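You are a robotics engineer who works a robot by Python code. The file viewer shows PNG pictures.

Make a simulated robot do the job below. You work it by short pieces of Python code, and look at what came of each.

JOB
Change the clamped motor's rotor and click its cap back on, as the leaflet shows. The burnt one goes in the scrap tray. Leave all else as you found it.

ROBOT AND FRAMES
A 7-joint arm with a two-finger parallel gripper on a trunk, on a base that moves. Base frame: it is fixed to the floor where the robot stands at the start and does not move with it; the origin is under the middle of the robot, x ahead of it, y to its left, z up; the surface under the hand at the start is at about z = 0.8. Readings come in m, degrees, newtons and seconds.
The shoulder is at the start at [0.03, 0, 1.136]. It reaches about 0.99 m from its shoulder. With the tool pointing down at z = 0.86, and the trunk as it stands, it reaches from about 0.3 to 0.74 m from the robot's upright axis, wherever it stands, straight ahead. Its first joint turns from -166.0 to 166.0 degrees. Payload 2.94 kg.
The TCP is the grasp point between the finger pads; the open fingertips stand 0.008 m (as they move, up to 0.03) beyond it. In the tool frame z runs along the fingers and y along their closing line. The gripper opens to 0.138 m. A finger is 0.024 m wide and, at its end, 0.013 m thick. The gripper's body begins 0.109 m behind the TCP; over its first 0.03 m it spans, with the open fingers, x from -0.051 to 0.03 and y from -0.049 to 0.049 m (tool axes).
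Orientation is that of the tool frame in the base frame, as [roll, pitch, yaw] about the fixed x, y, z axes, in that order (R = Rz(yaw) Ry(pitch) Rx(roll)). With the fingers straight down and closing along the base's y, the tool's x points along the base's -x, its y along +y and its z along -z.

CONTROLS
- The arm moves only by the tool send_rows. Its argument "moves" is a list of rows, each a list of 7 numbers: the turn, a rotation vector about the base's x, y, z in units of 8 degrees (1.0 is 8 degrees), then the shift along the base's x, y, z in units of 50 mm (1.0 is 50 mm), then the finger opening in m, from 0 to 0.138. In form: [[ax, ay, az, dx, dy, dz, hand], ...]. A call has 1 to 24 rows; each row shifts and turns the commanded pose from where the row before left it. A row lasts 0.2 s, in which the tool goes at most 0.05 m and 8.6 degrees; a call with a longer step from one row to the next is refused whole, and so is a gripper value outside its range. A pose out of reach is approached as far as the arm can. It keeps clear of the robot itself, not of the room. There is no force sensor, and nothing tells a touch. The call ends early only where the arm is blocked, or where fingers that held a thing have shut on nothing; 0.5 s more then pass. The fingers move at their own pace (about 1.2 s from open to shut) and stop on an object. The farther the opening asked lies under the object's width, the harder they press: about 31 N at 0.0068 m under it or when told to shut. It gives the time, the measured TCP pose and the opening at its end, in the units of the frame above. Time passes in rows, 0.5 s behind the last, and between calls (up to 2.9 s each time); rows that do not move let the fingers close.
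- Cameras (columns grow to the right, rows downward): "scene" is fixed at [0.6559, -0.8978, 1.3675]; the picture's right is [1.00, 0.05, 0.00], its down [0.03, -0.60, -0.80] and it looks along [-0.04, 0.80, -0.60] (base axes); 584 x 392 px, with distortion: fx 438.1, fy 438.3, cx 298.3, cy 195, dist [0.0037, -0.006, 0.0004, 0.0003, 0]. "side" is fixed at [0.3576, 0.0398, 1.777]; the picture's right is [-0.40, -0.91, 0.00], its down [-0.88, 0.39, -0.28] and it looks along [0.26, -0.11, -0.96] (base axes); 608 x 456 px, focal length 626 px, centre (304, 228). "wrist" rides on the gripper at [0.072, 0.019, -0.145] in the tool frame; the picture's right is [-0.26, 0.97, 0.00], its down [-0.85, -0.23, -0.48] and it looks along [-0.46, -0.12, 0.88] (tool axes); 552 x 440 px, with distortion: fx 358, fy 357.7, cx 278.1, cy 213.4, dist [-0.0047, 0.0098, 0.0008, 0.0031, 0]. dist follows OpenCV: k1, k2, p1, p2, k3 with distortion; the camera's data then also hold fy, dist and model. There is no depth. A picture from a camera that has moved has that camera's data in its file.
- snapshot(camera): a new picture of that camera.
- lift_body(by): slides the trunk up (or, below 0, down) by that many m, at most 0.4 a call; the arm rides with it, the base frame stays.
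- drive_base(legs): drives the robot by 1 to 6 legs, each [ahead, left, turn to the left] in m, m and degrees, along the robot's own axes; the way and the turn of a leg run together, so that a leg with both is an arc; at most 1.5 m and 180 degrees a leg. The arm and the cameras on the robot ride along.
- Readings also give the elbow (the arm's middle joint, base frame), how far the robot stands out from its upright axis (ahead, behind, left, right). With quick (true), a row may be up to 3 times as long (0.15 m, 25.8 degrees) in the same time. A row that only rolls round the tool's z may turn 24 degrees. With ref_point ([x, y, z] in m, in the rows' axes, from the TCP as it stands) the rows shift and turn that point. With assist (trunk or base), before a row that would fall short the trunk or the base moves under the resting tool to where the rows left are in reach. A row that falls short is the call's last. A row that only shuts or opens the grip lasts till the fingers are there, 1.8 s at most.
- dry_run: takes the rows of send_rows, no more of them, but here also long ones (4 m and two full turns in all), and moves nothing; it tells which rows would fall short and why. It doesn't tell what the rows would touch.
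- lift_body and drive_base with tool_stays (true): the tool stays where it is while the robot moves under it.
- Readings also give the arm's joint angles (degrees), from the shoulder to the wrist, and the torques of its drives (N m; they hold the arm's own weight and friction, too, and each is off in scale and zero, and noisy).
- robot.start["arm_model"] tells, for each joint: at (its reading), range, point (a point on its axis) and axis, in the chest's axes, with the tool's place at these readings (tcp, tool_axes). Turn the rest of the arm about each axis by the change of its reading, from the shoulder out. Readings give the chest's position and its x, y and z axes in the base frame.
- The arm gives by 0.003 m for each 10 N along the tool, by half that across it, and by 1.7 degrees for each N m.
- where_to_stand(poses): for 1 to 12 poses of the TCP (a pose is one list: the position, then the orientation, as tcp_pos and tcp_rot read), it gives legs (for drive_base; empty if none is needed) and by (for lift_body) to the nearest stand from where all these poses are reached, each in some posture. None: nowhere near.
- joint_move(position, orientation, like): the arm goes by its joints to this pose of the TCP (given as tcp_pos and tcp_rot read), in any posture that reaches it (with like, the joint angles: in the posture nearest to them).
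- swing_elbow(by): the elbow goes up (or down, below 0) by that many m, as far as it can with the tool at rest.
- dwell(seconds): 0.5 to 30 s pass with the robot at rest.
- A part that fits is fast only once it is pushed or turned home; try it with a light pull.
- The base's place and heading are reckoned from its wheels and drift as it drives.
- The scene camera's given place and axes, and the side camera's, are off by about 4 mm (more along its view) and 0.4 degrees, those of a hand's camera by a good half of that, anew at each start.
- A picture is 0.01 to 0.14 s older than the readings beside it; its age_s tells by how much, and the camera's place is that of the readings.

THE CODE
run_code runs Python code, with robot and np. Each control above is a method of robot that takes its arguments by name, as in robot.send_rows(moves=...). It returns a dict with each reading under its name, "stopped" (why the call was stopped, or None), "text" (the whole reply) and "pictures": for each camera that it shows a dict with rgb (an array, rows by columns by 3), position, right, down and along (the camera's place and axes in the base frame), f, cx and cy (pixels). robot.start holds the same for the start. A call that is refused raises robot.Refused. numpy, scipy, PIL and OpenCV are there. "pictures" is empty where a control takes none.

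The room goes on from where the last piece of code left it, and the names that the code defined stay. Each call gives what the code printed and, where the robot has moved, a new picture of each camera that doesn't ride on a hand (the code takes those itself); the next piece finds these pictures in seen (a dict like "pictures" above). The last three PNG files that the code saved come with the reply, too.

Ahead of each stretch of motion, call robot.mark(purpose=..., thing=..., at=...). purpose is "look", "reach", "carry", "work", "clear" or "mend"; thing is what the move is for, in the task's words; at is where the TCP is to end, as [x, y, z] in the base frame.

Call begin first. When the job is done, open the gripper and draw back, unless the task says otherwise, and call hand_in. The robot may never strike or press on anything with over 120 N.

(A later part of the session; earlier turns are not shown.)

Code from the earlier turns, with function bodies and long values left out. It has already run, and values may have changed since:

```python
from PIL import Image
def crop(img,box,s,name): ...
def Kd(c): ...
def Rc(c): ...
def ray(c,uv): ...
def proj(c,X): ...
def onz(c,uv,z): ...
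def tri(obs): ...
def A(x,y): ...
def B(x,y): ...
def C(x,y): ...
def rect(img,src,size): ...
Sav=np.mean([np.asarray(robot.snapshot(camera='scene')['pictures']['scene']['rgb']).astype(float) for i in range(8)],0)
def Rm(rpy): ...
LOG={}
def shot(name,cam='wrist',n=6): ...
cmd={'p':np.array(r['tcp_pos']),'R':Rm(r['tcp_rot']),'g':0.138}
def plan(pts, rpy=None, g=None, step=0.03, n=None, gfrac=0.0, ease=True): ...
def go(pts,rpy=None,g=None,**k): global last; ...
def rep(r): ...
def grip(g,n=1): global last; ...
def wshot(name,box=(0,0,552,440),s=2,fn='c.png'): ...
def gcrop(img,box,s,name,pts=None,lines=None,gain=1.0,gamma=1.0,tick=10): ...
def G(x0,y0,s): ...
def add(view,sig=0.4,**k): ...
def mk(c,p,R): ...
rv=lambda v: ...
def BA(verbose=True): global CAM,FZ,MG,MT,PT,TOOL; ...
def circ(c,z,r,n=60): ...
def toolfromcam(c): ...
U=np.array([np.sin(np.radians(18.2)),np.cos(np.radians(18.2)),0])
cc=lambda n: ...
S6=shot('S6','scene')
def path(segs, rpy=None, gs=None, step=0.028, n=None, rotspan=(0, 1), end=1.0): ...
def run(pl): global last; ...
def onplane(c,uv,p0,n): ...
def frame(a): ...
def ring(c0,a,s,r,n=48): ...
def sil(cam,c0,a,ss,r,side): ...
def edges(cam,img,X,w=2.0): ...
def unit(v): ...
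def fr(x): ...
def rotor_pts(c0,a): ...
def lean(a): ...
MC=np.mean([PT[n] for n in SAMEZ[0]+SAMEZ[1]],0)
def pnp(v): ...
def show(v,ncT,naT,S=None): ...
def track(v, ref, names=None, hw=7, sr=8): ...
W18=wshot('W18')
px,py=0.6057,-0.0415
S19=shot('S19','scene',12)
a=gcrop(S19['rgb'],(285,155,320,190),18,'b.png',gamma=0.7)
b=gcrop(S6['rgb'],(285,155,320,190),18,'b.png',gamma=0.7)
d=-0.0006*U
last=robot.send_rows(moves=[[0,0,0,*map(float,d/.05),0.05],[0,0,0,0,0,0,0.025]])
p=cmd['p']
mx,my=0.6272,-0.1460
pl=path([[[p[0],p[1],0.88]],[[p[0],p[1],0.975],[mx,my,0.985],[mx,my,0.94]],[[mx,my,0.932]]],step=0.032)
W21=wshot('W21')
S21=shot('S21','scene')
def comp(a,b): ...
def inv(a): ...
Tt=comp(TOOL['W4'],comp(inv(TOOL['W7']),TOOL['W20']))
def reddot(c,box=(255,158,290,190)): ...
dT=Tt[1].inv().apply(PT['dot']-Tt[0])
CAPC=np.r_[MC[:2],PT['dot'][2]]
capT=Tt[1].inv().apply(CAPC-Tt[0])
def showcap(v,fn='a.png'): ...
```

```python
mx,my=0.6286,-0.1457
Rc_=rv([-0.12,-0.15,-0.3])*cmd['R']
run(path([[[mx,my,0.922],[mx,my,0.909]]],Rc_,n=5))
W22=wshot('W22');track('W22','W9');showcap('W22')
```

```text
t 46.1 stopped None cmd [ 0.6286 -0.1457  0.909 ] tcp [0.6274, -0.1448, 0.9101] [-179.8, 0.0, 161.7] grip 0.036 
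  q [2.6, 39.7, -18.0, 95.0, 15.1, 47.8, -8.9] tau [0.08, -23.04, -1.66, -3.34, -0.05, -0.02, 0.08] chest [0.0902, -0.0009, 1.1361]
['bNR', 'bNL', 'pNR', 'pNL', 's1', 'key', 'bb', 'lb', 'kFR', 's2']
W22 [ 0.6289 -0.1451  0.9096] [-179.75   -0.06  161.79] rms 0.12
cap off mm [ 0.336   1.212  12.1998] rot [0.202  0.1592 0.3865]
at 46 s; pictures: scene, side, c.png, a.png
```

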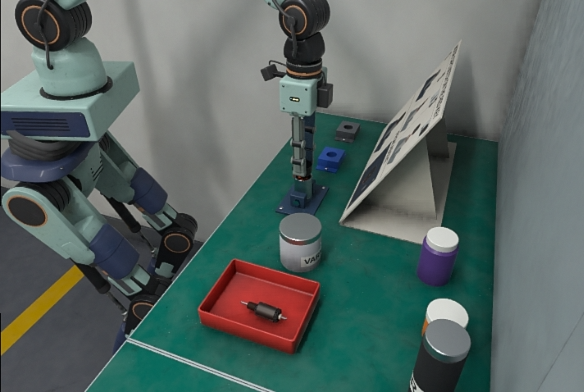

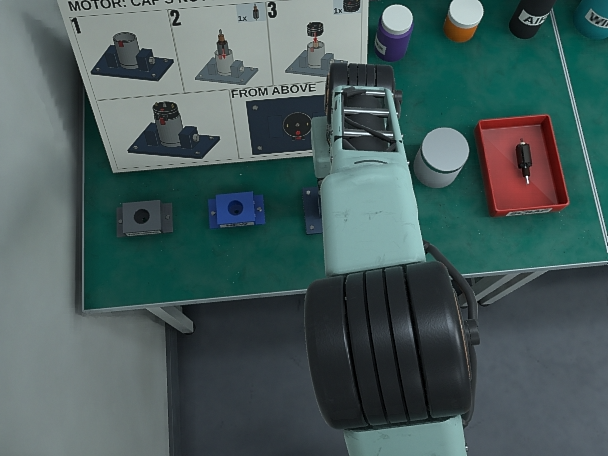

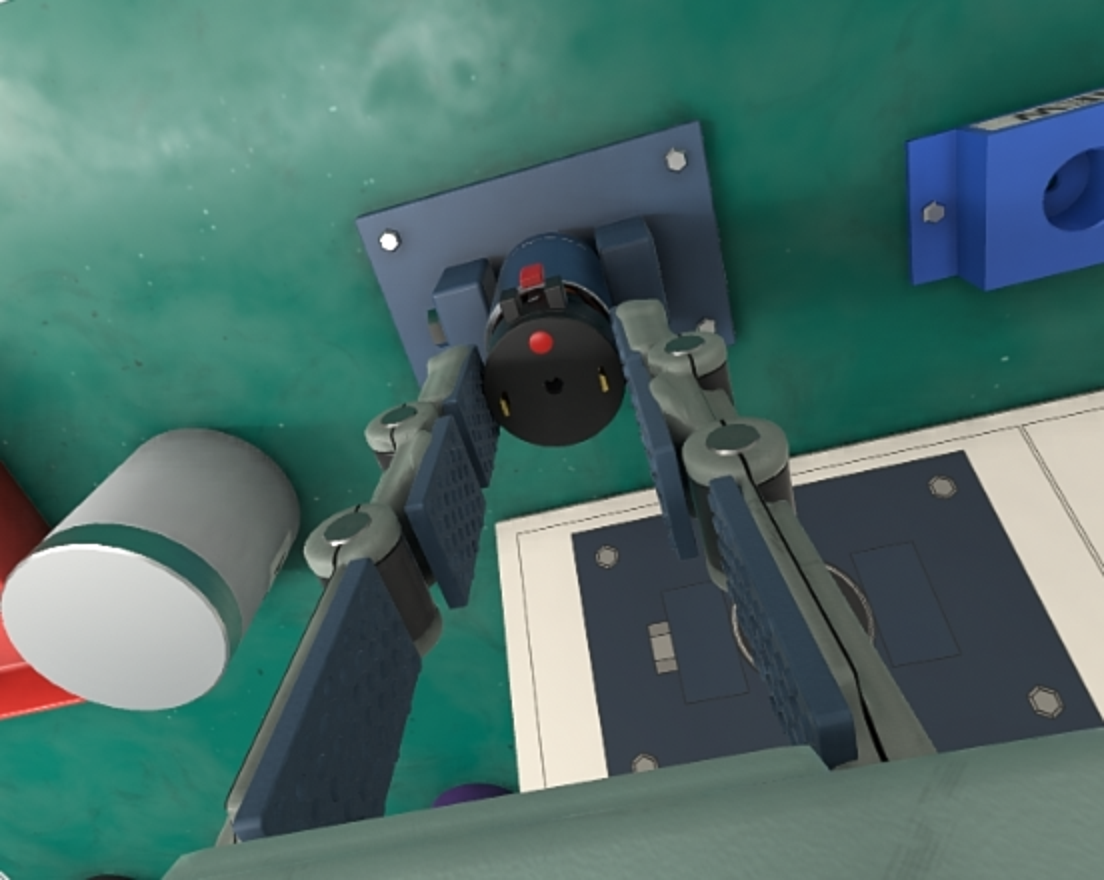

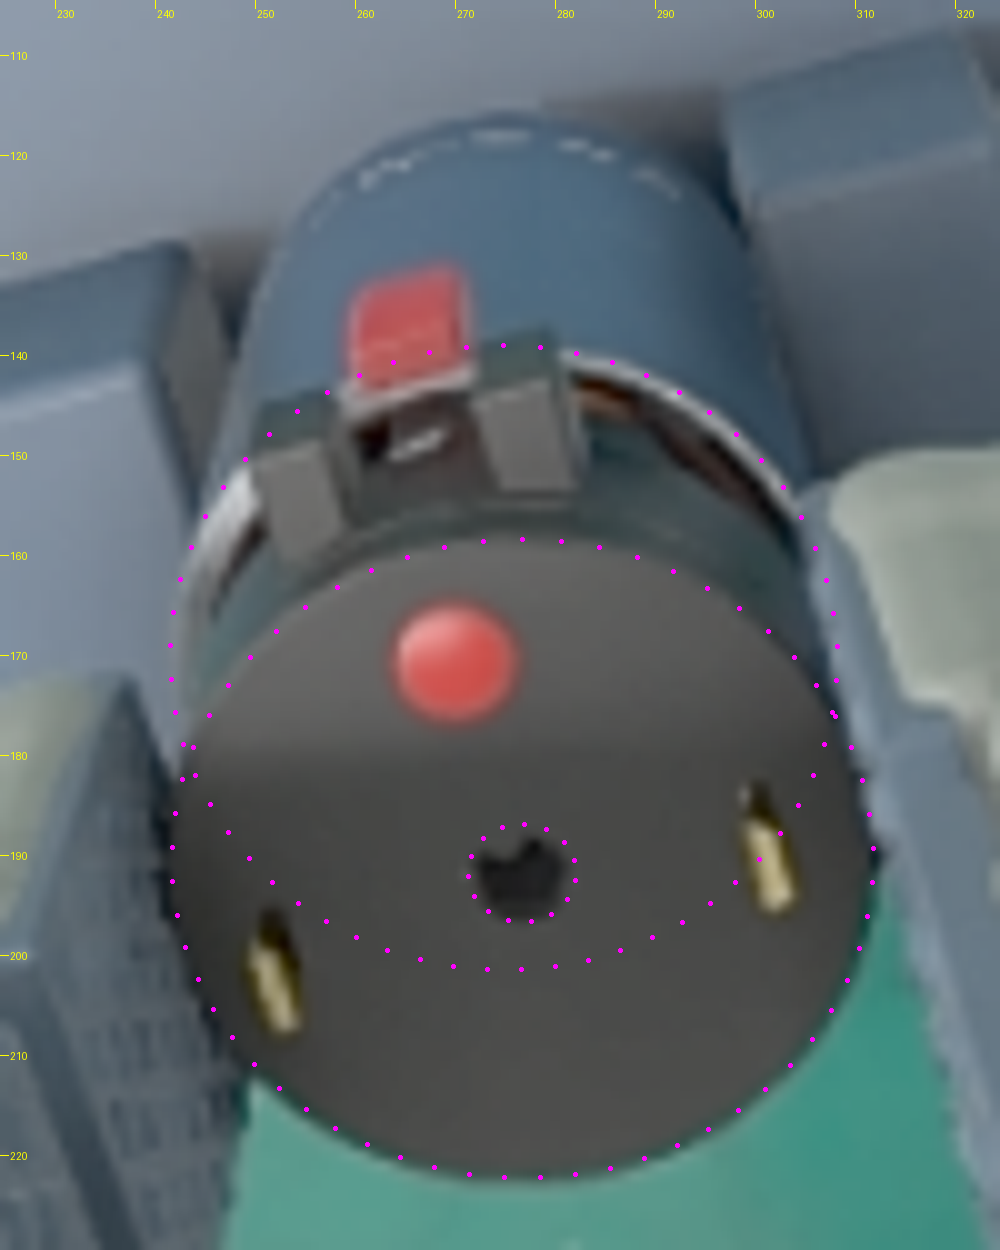

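```python
W22b=wshot('W22b');track('W22b','W9')
mx,my=0.6283,-0.1466
run(path([[[mx,my,0.908],[mx,my,0.901]]],n=4))
W23=wshot('W23');track('W23','W9');showcap('W23');print(reddot(W23))
```

```text
['bNR', 'bNL', 'pNR', 'pNL', 's1', 'key', 'bb', 'lb', 'kFR', 's2']
W22b [ 0.6289 -0.1451  0.9096] [-179.74   -0.06  161.79] rms 0.1
t 47.2 stopped None cmd [ 0.6283 -0.1466  0.901 ] tcp [0.6293, -0.1465, 0.903] [-179.8, 0.0, 161.7] grip 0.036 
  q [2.8, 40.5, -17.7, 95.0, 15.4, 47.0, -9.1] tau [0.07, -24.34, -1.22, -3.56, 0.08, 0.04, 0.02] chest [0.0901, -0.0009, 1.1361]
['bNR', 'bNL', 'pNR', 'pNL', 'pFL', 's1', 'bb', 'lb', 'kFR', 's2']
W23 [ 0.6294 -0.146   0.9018] [-179.78   -0.09  161.82] rms 0.1
cap off mm [0.8564 0.3344 4.3661] rot [0.2391 0.1794 0.4105]
[269.9594 170.8042]
at 47 s; pictures: scene, side, c.png, a.png
```

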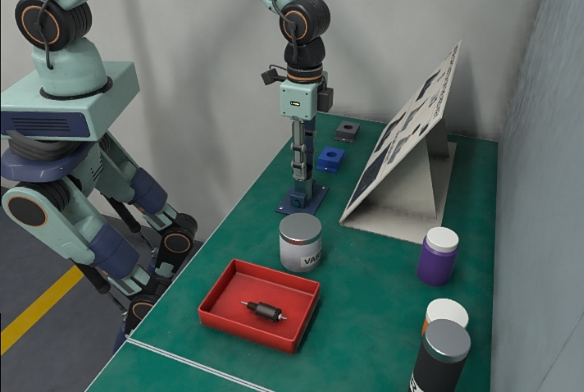

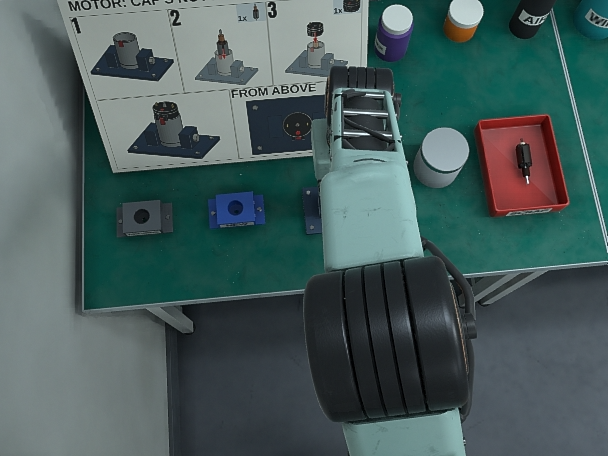

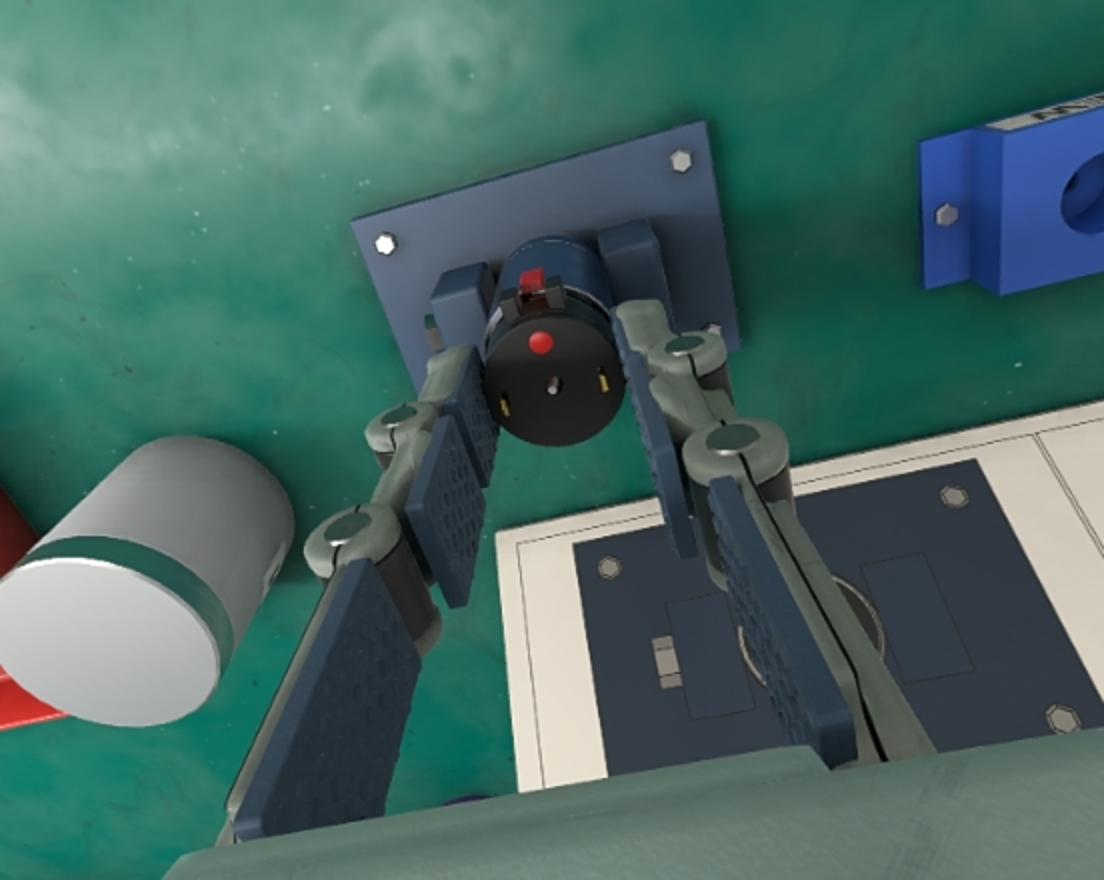

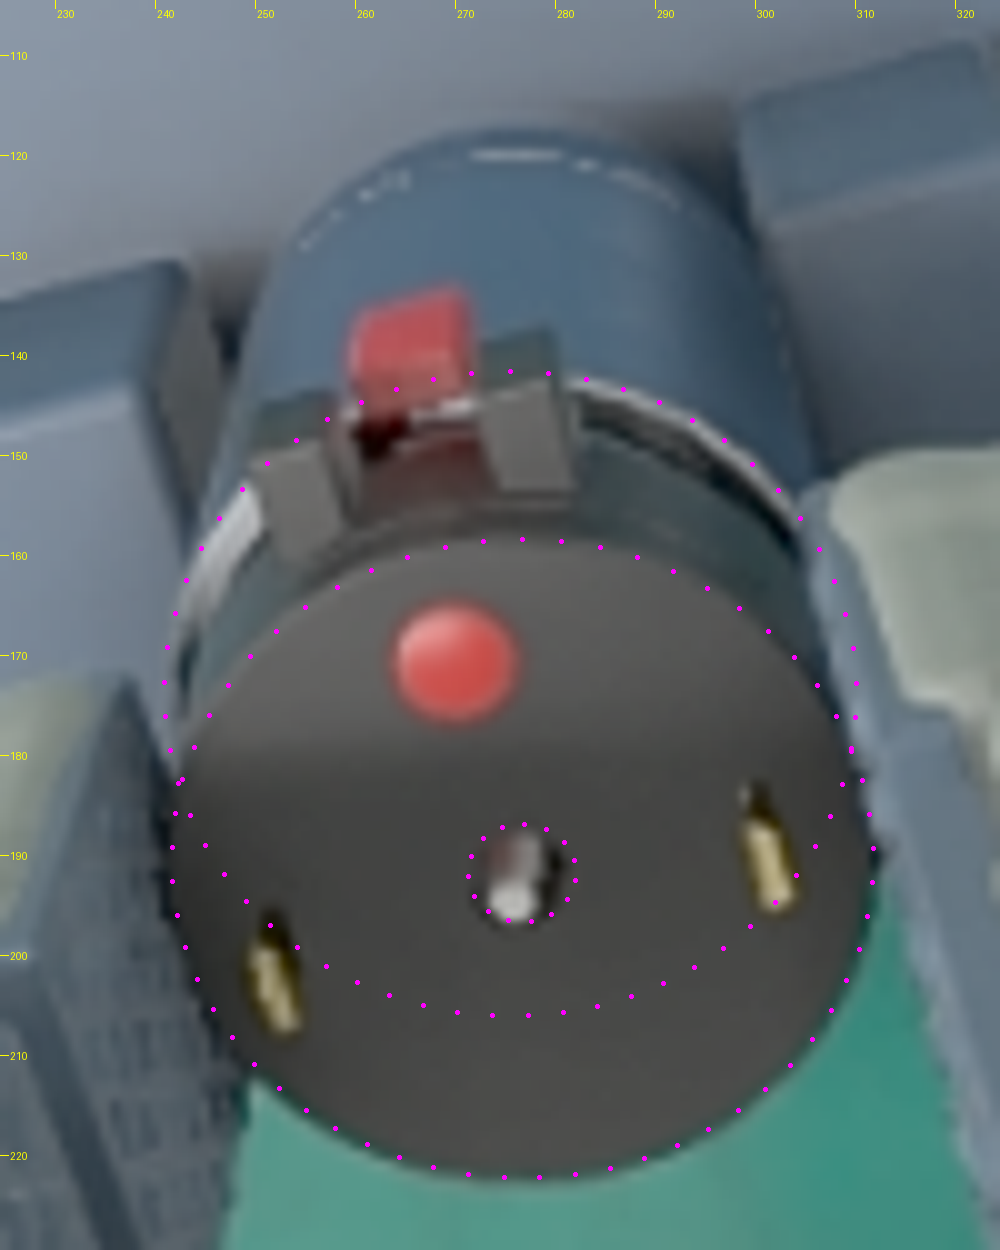

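```python
mx,my=0.6277,-0.1468
robot.mark(purpose='work',thing="motor's cap",at=[0.6285,-0.1463,0.8974])
run(path([[[mx,my,0.900],[mx,my,0.8895]]],n=6))
W24=wshot('W24');track('W24','W9');showcap('W24');print(reddot(W24))
```

```text
t 48.6 stopped None cmd [ 0.6277 -0.1468  0.8895] tcp [0.6289, -0.1463, 0.8974] [180.0, 0.2, 161.9] grip 0.036 
  q [3.2, 41.0, -17.4, 95.0, 15.7, 46.3, -9.5] tau [1.31, -12.25, -1.32, -1.73, -0.34, -1.02, -0.03] chest [0.0888, 0.0001, 1.1357]
['bNR', 'bNL', 'pNR', 'pNL', 'pFL', 's1', 'bb', 'lb', 'kFR', 's2']
W24 [ 0.6285 -0.1462  0.8972] [-179.93    0.13  161.84] rms 0.12
cap off mm [ 0.0304  0.1955 -0.2277] rot [ 0.3115 -0.085   0.431 ]
[269.9051 170.7258]
at 49 s; pictures: scene, side, c.png, a.png
```

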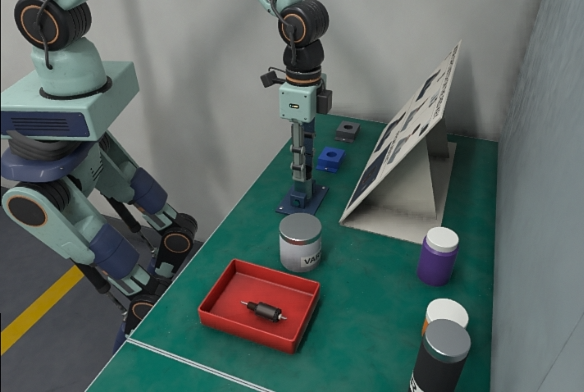

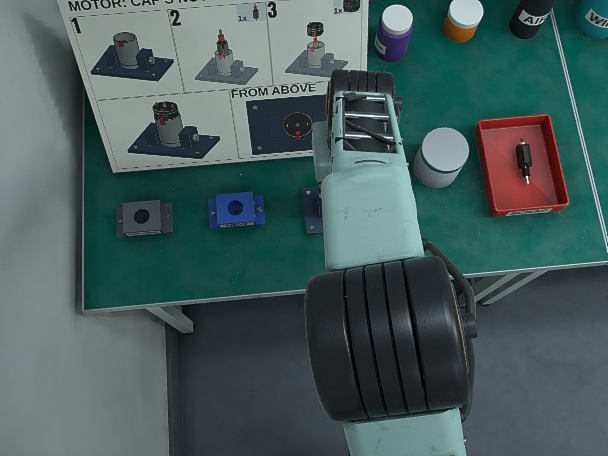

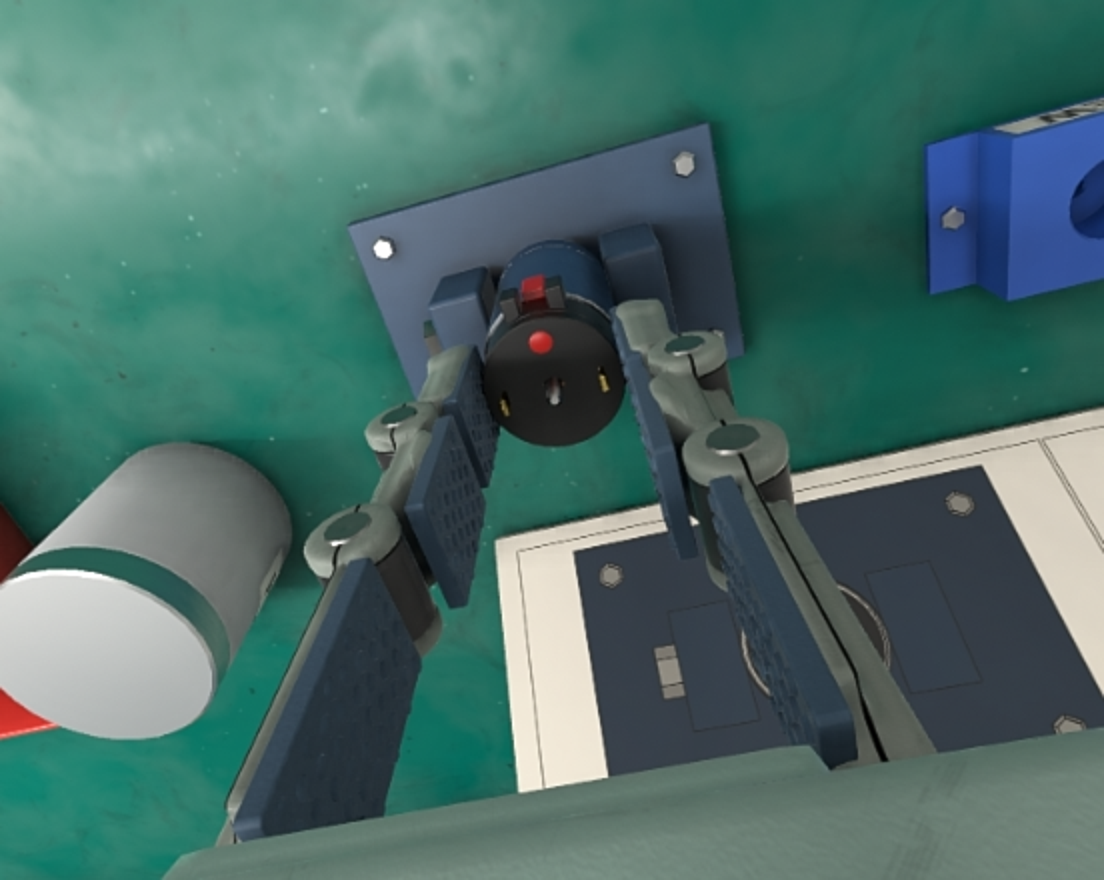

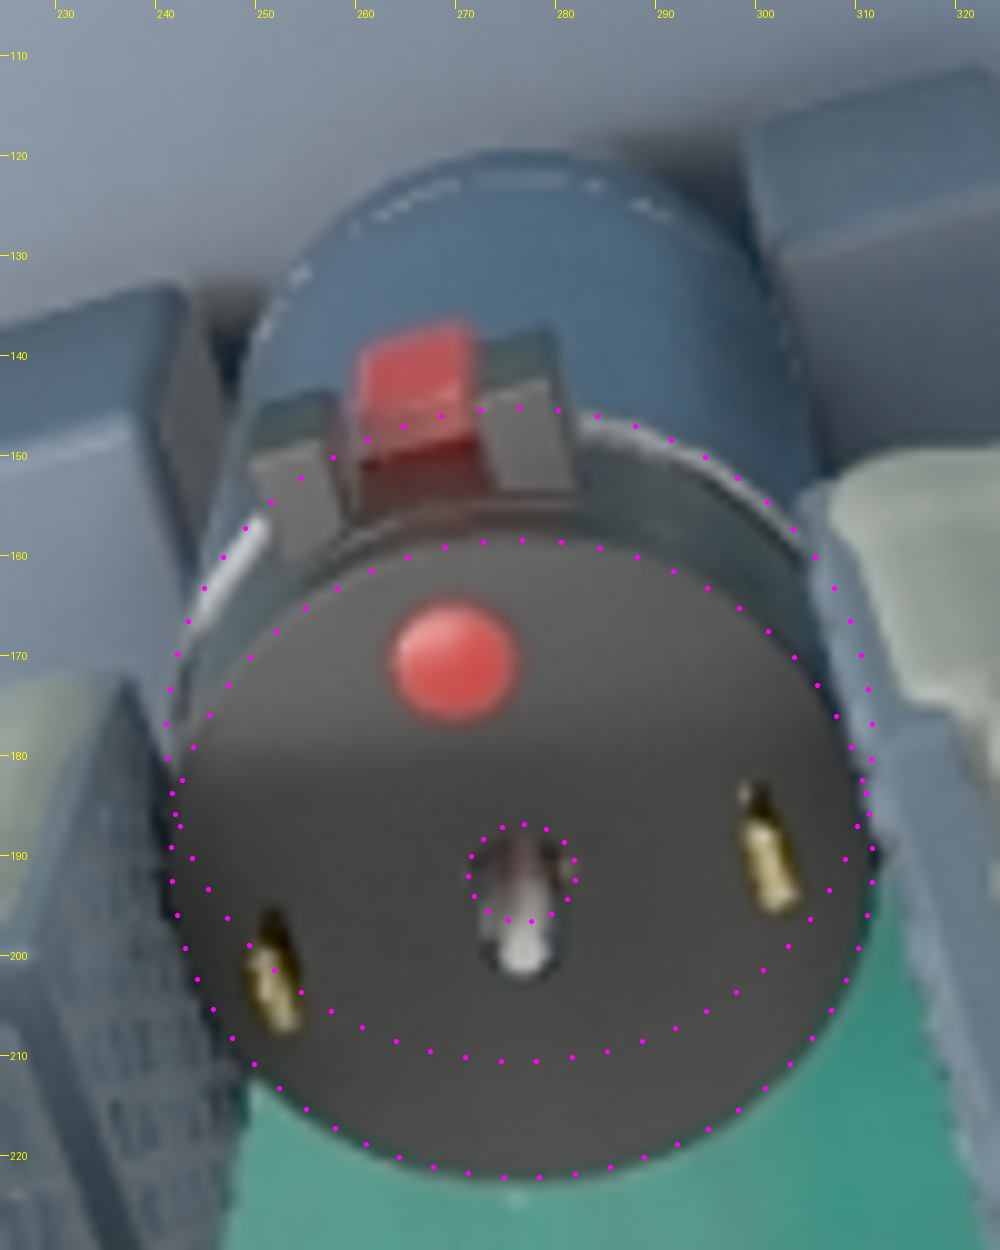

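```python
run(path([[[mx,my,0.8989]]],n=4))
W25=wshot('W25');track('W25','W9');showcap('W25');print(reddot(W25))
```

```text
t 49.5 stopped None cmd [ 0.6277 -0.1468  0.8989] tcp [0.629, -0.1463, 0.8975] [-179.9, 0.2, 161.8] grip 0.036 
  q [3.1, 40.6, -17.4, 95.5, 15.5, 46.2, -9.4] tau [0.75, -25.16, -1.93, -3.47, -0.32, 0.59, -0.01] chest [0.0917, -0.0006, 1.1364]
['bNR', 'bNL', 'pNR', 'pNL', 'pFL', 's1', 'bb', 'lb', 'kFR', 's2']
W25 [ 0.6285 -0.1461  0.8972] [-179.88    0.12  161.82] rms 0.1
cap off mm [ 0.0044  0.2352 -0.184 ] rot [ 0.2709 -0.0544  0.416 ]
[269.9111 170.6874]
at 50 s; pictures: scene, side, c.png, a.png
```

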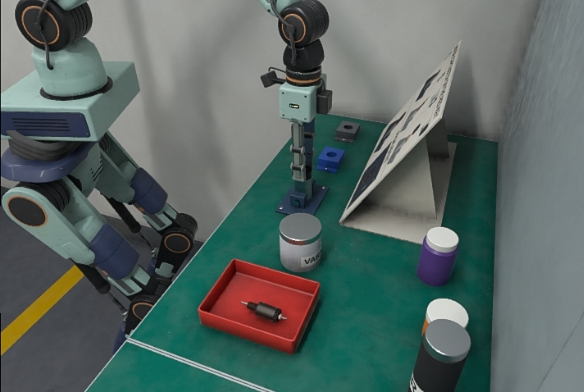

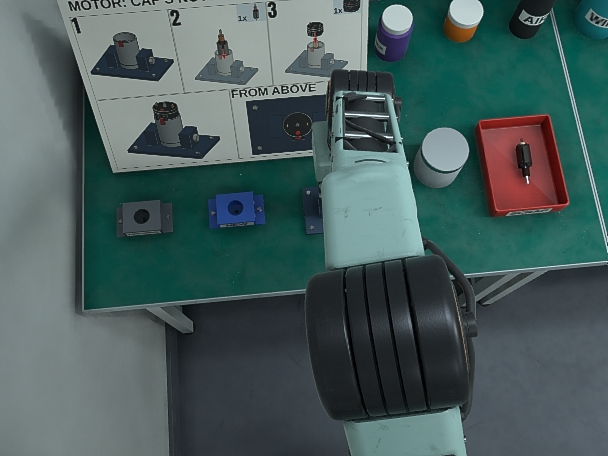

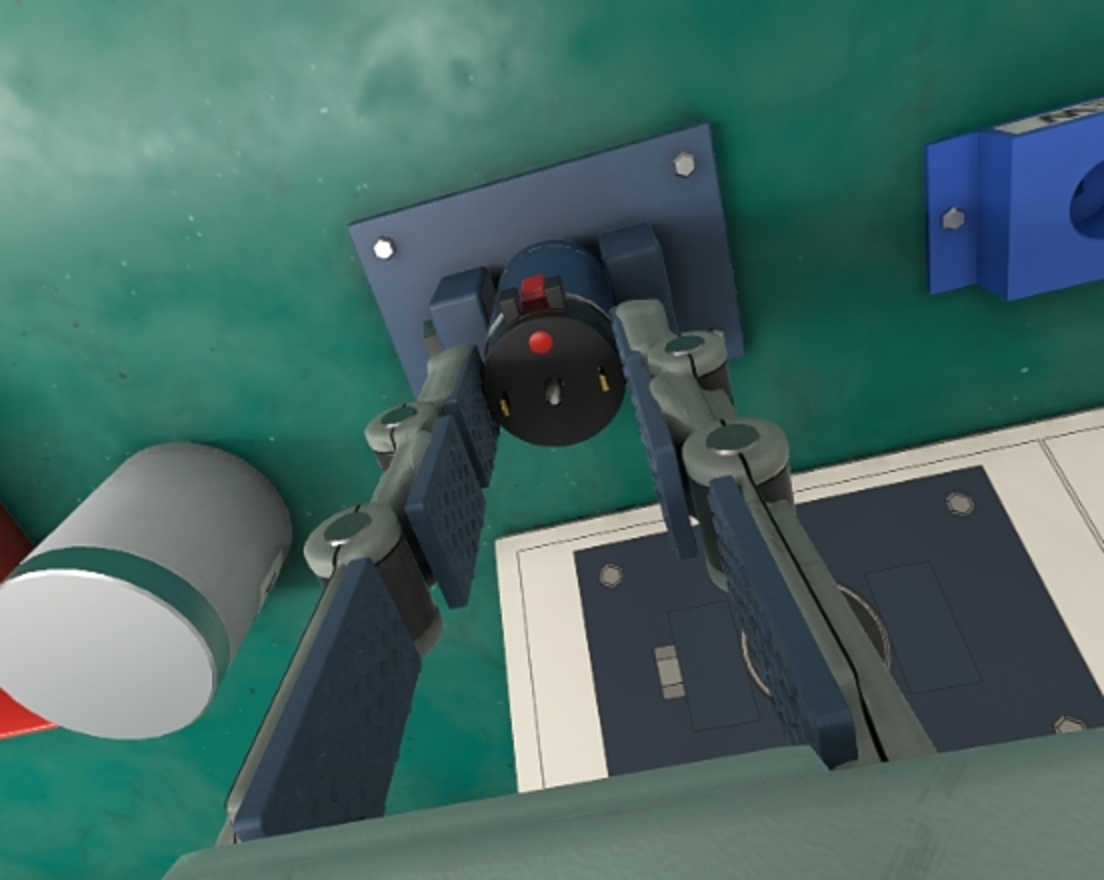

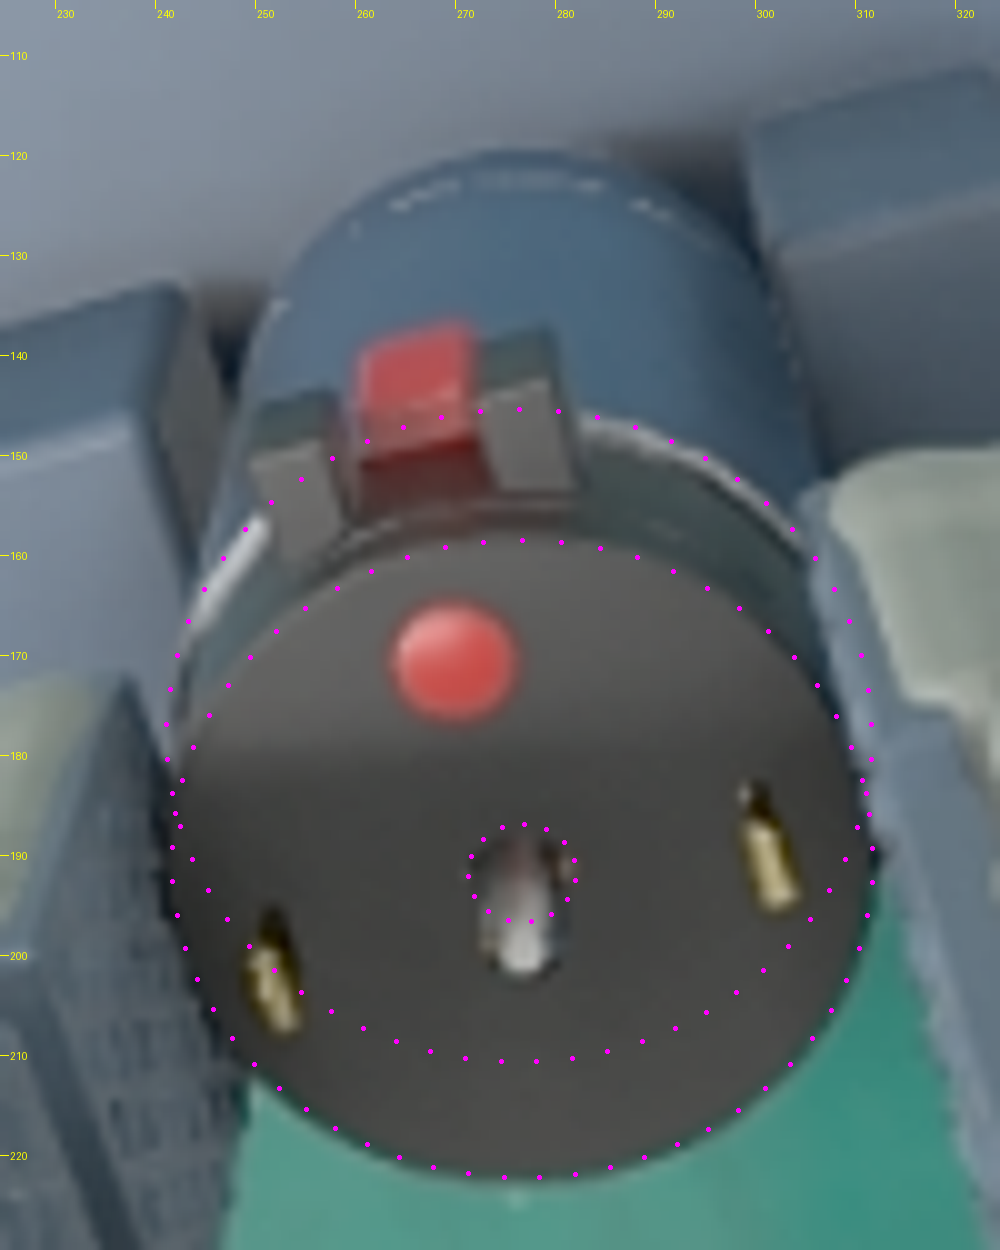

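```python
end=[0.56,-0.20,1.005]
robot.mark(purpose='clear',thing="motor's cap",at=end)
grip(0.06)
W26=wshot('W26');track('W26','W9')
print(reddot(W26),proj(CAM['W26'],PT['dot']))
run(path([[[mx,my,0.93]],[[mx,my,0.995],end]],gs=[(0.3,0.138)],step=0.035))
W27=wshot('W27');S27=shot('S27','scene',10);D27=shot('D27','side',8)
a=gcrop(S27['rgb'],(280,155,325,210),14,'b.png',gamma=0.7);b=gcrop(Sav,(280,155,325,210),14,'b.png',gamma=0.7)
Image.fromarray(np.hstack([a,b])).save('b.png')
crop(np.clip(np.abs(S27['rgb']-Sav)*4,0,255),(0,0,584,392),2,'a.png')
```

```text
t 50.3 stopped None cmd [ 0.6277 -0.1468  0.8989] tcp [0.6279, -0.1452, 0.8985] [-179.9, 0.2, 161.8] grip 0.0597 
  q [3.1, 40.5, -17.4, 95.5, 15.5, 46.3, -9.4] tau [-0.6, -22.94, -1.43, -3.7, -0.13, 0.11, 0.1] chest [0.0912, -0.0005, 1.1368]
['bNR', 'bNL', 'pNR', 'pNL', 's1', 'bb', 'lb', 'kFR', 's2']
W26 [ 0.6279 -0.1462  0.8987] [-179.91    0.14  161.82] rms 0.07
[270.8506 170.5042] [[270.8713 170.6326]]
t 52.5 stopped None cmd [ 0.56  -0.2    1.005] tcp [0.5601, -0.2011, 1.0051] [-180.0, 0.3, 161.6] grip 0.1381 
  q [7.3, 25.1, -21.4, 101.5, 10.8, 55.0, -14.8] tau [-0.35, -19.66, -1.47, -4.53, -0.15, 0.13, 0.07] chest [0.0912, -0.0005, 1.1367]
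at 53 s; pictures: scene, side, c.png, b.png, a.png
```

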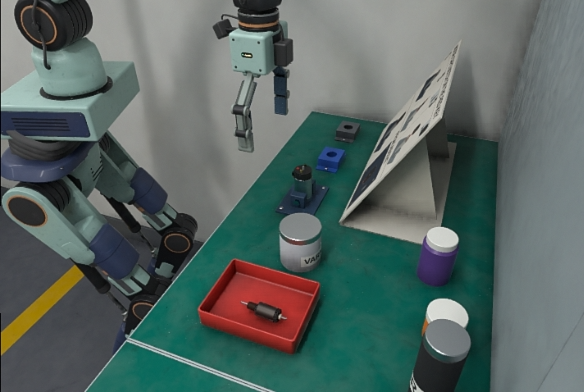

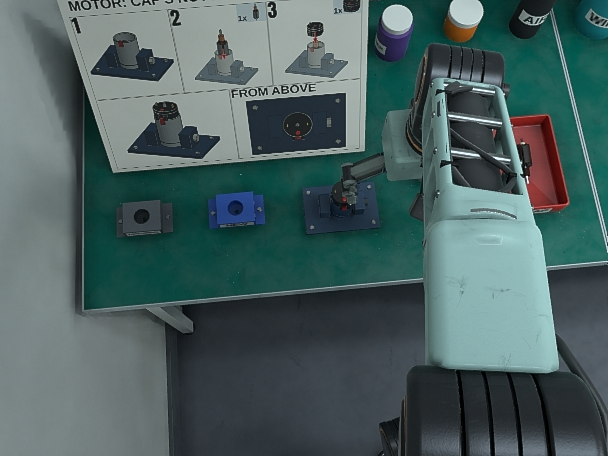

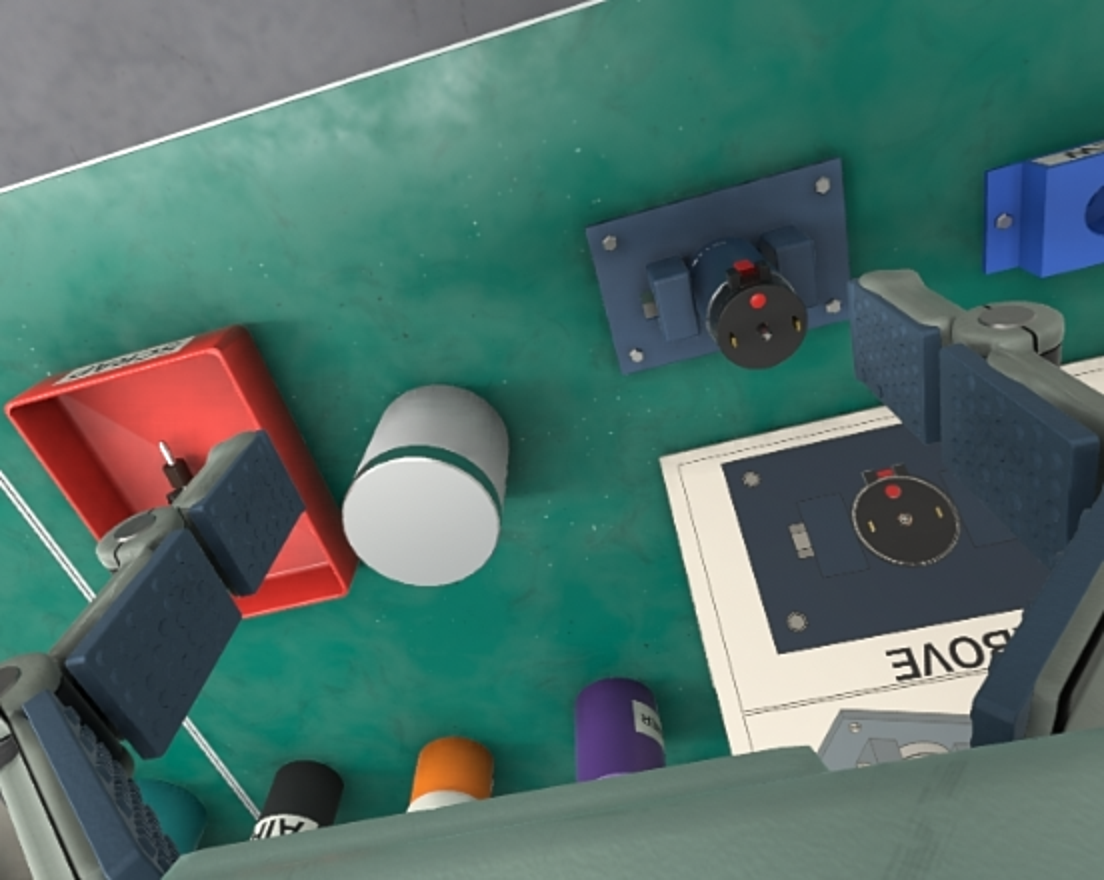

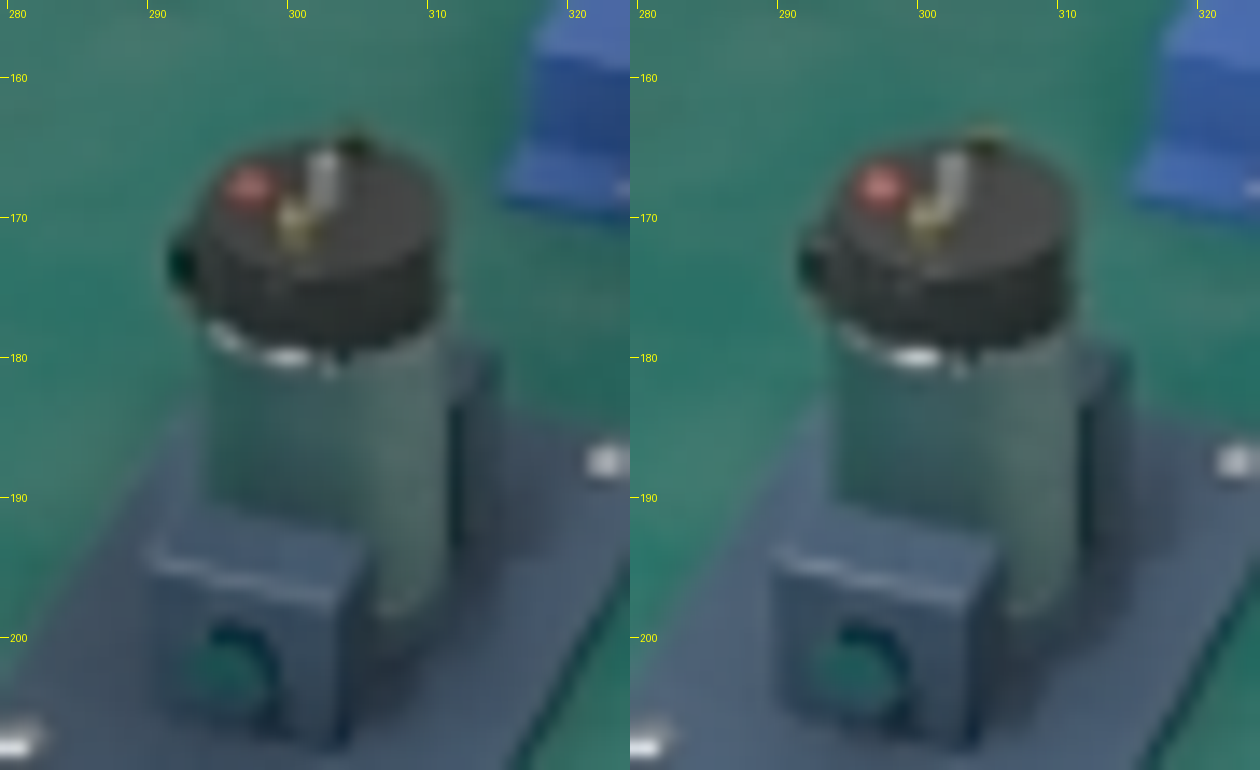

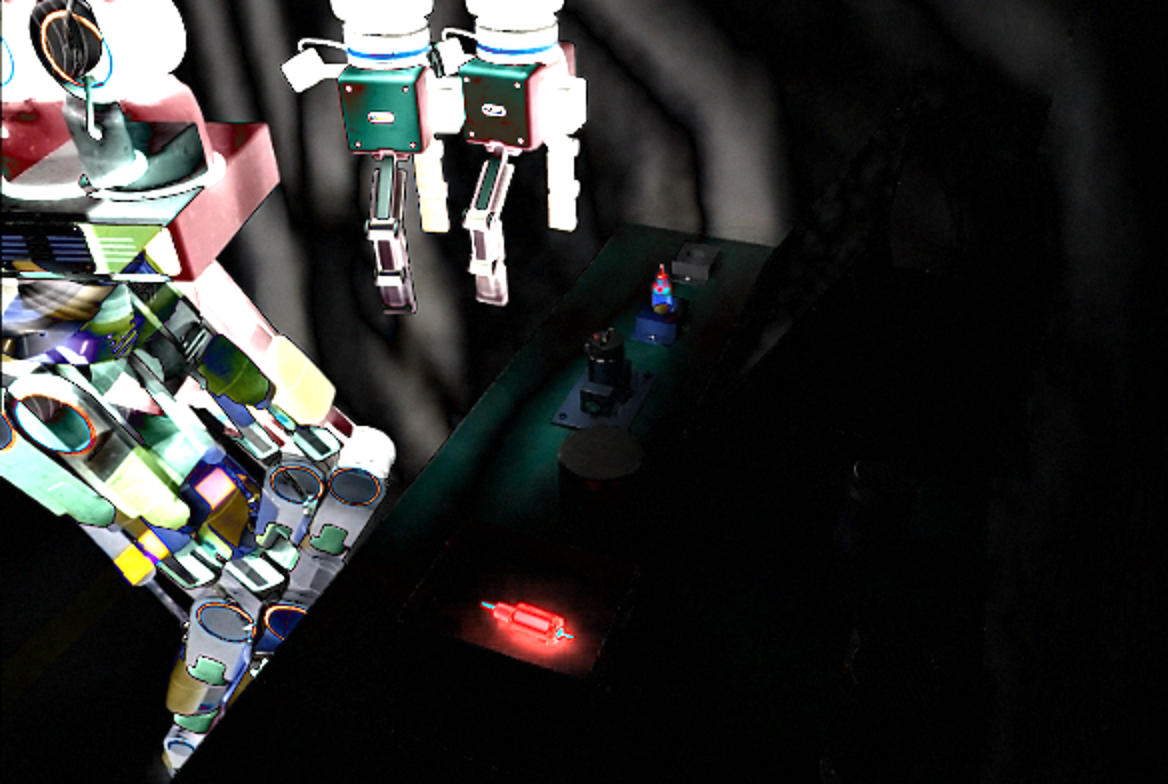

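Request:
hand_in()

```text
Handed in.
```

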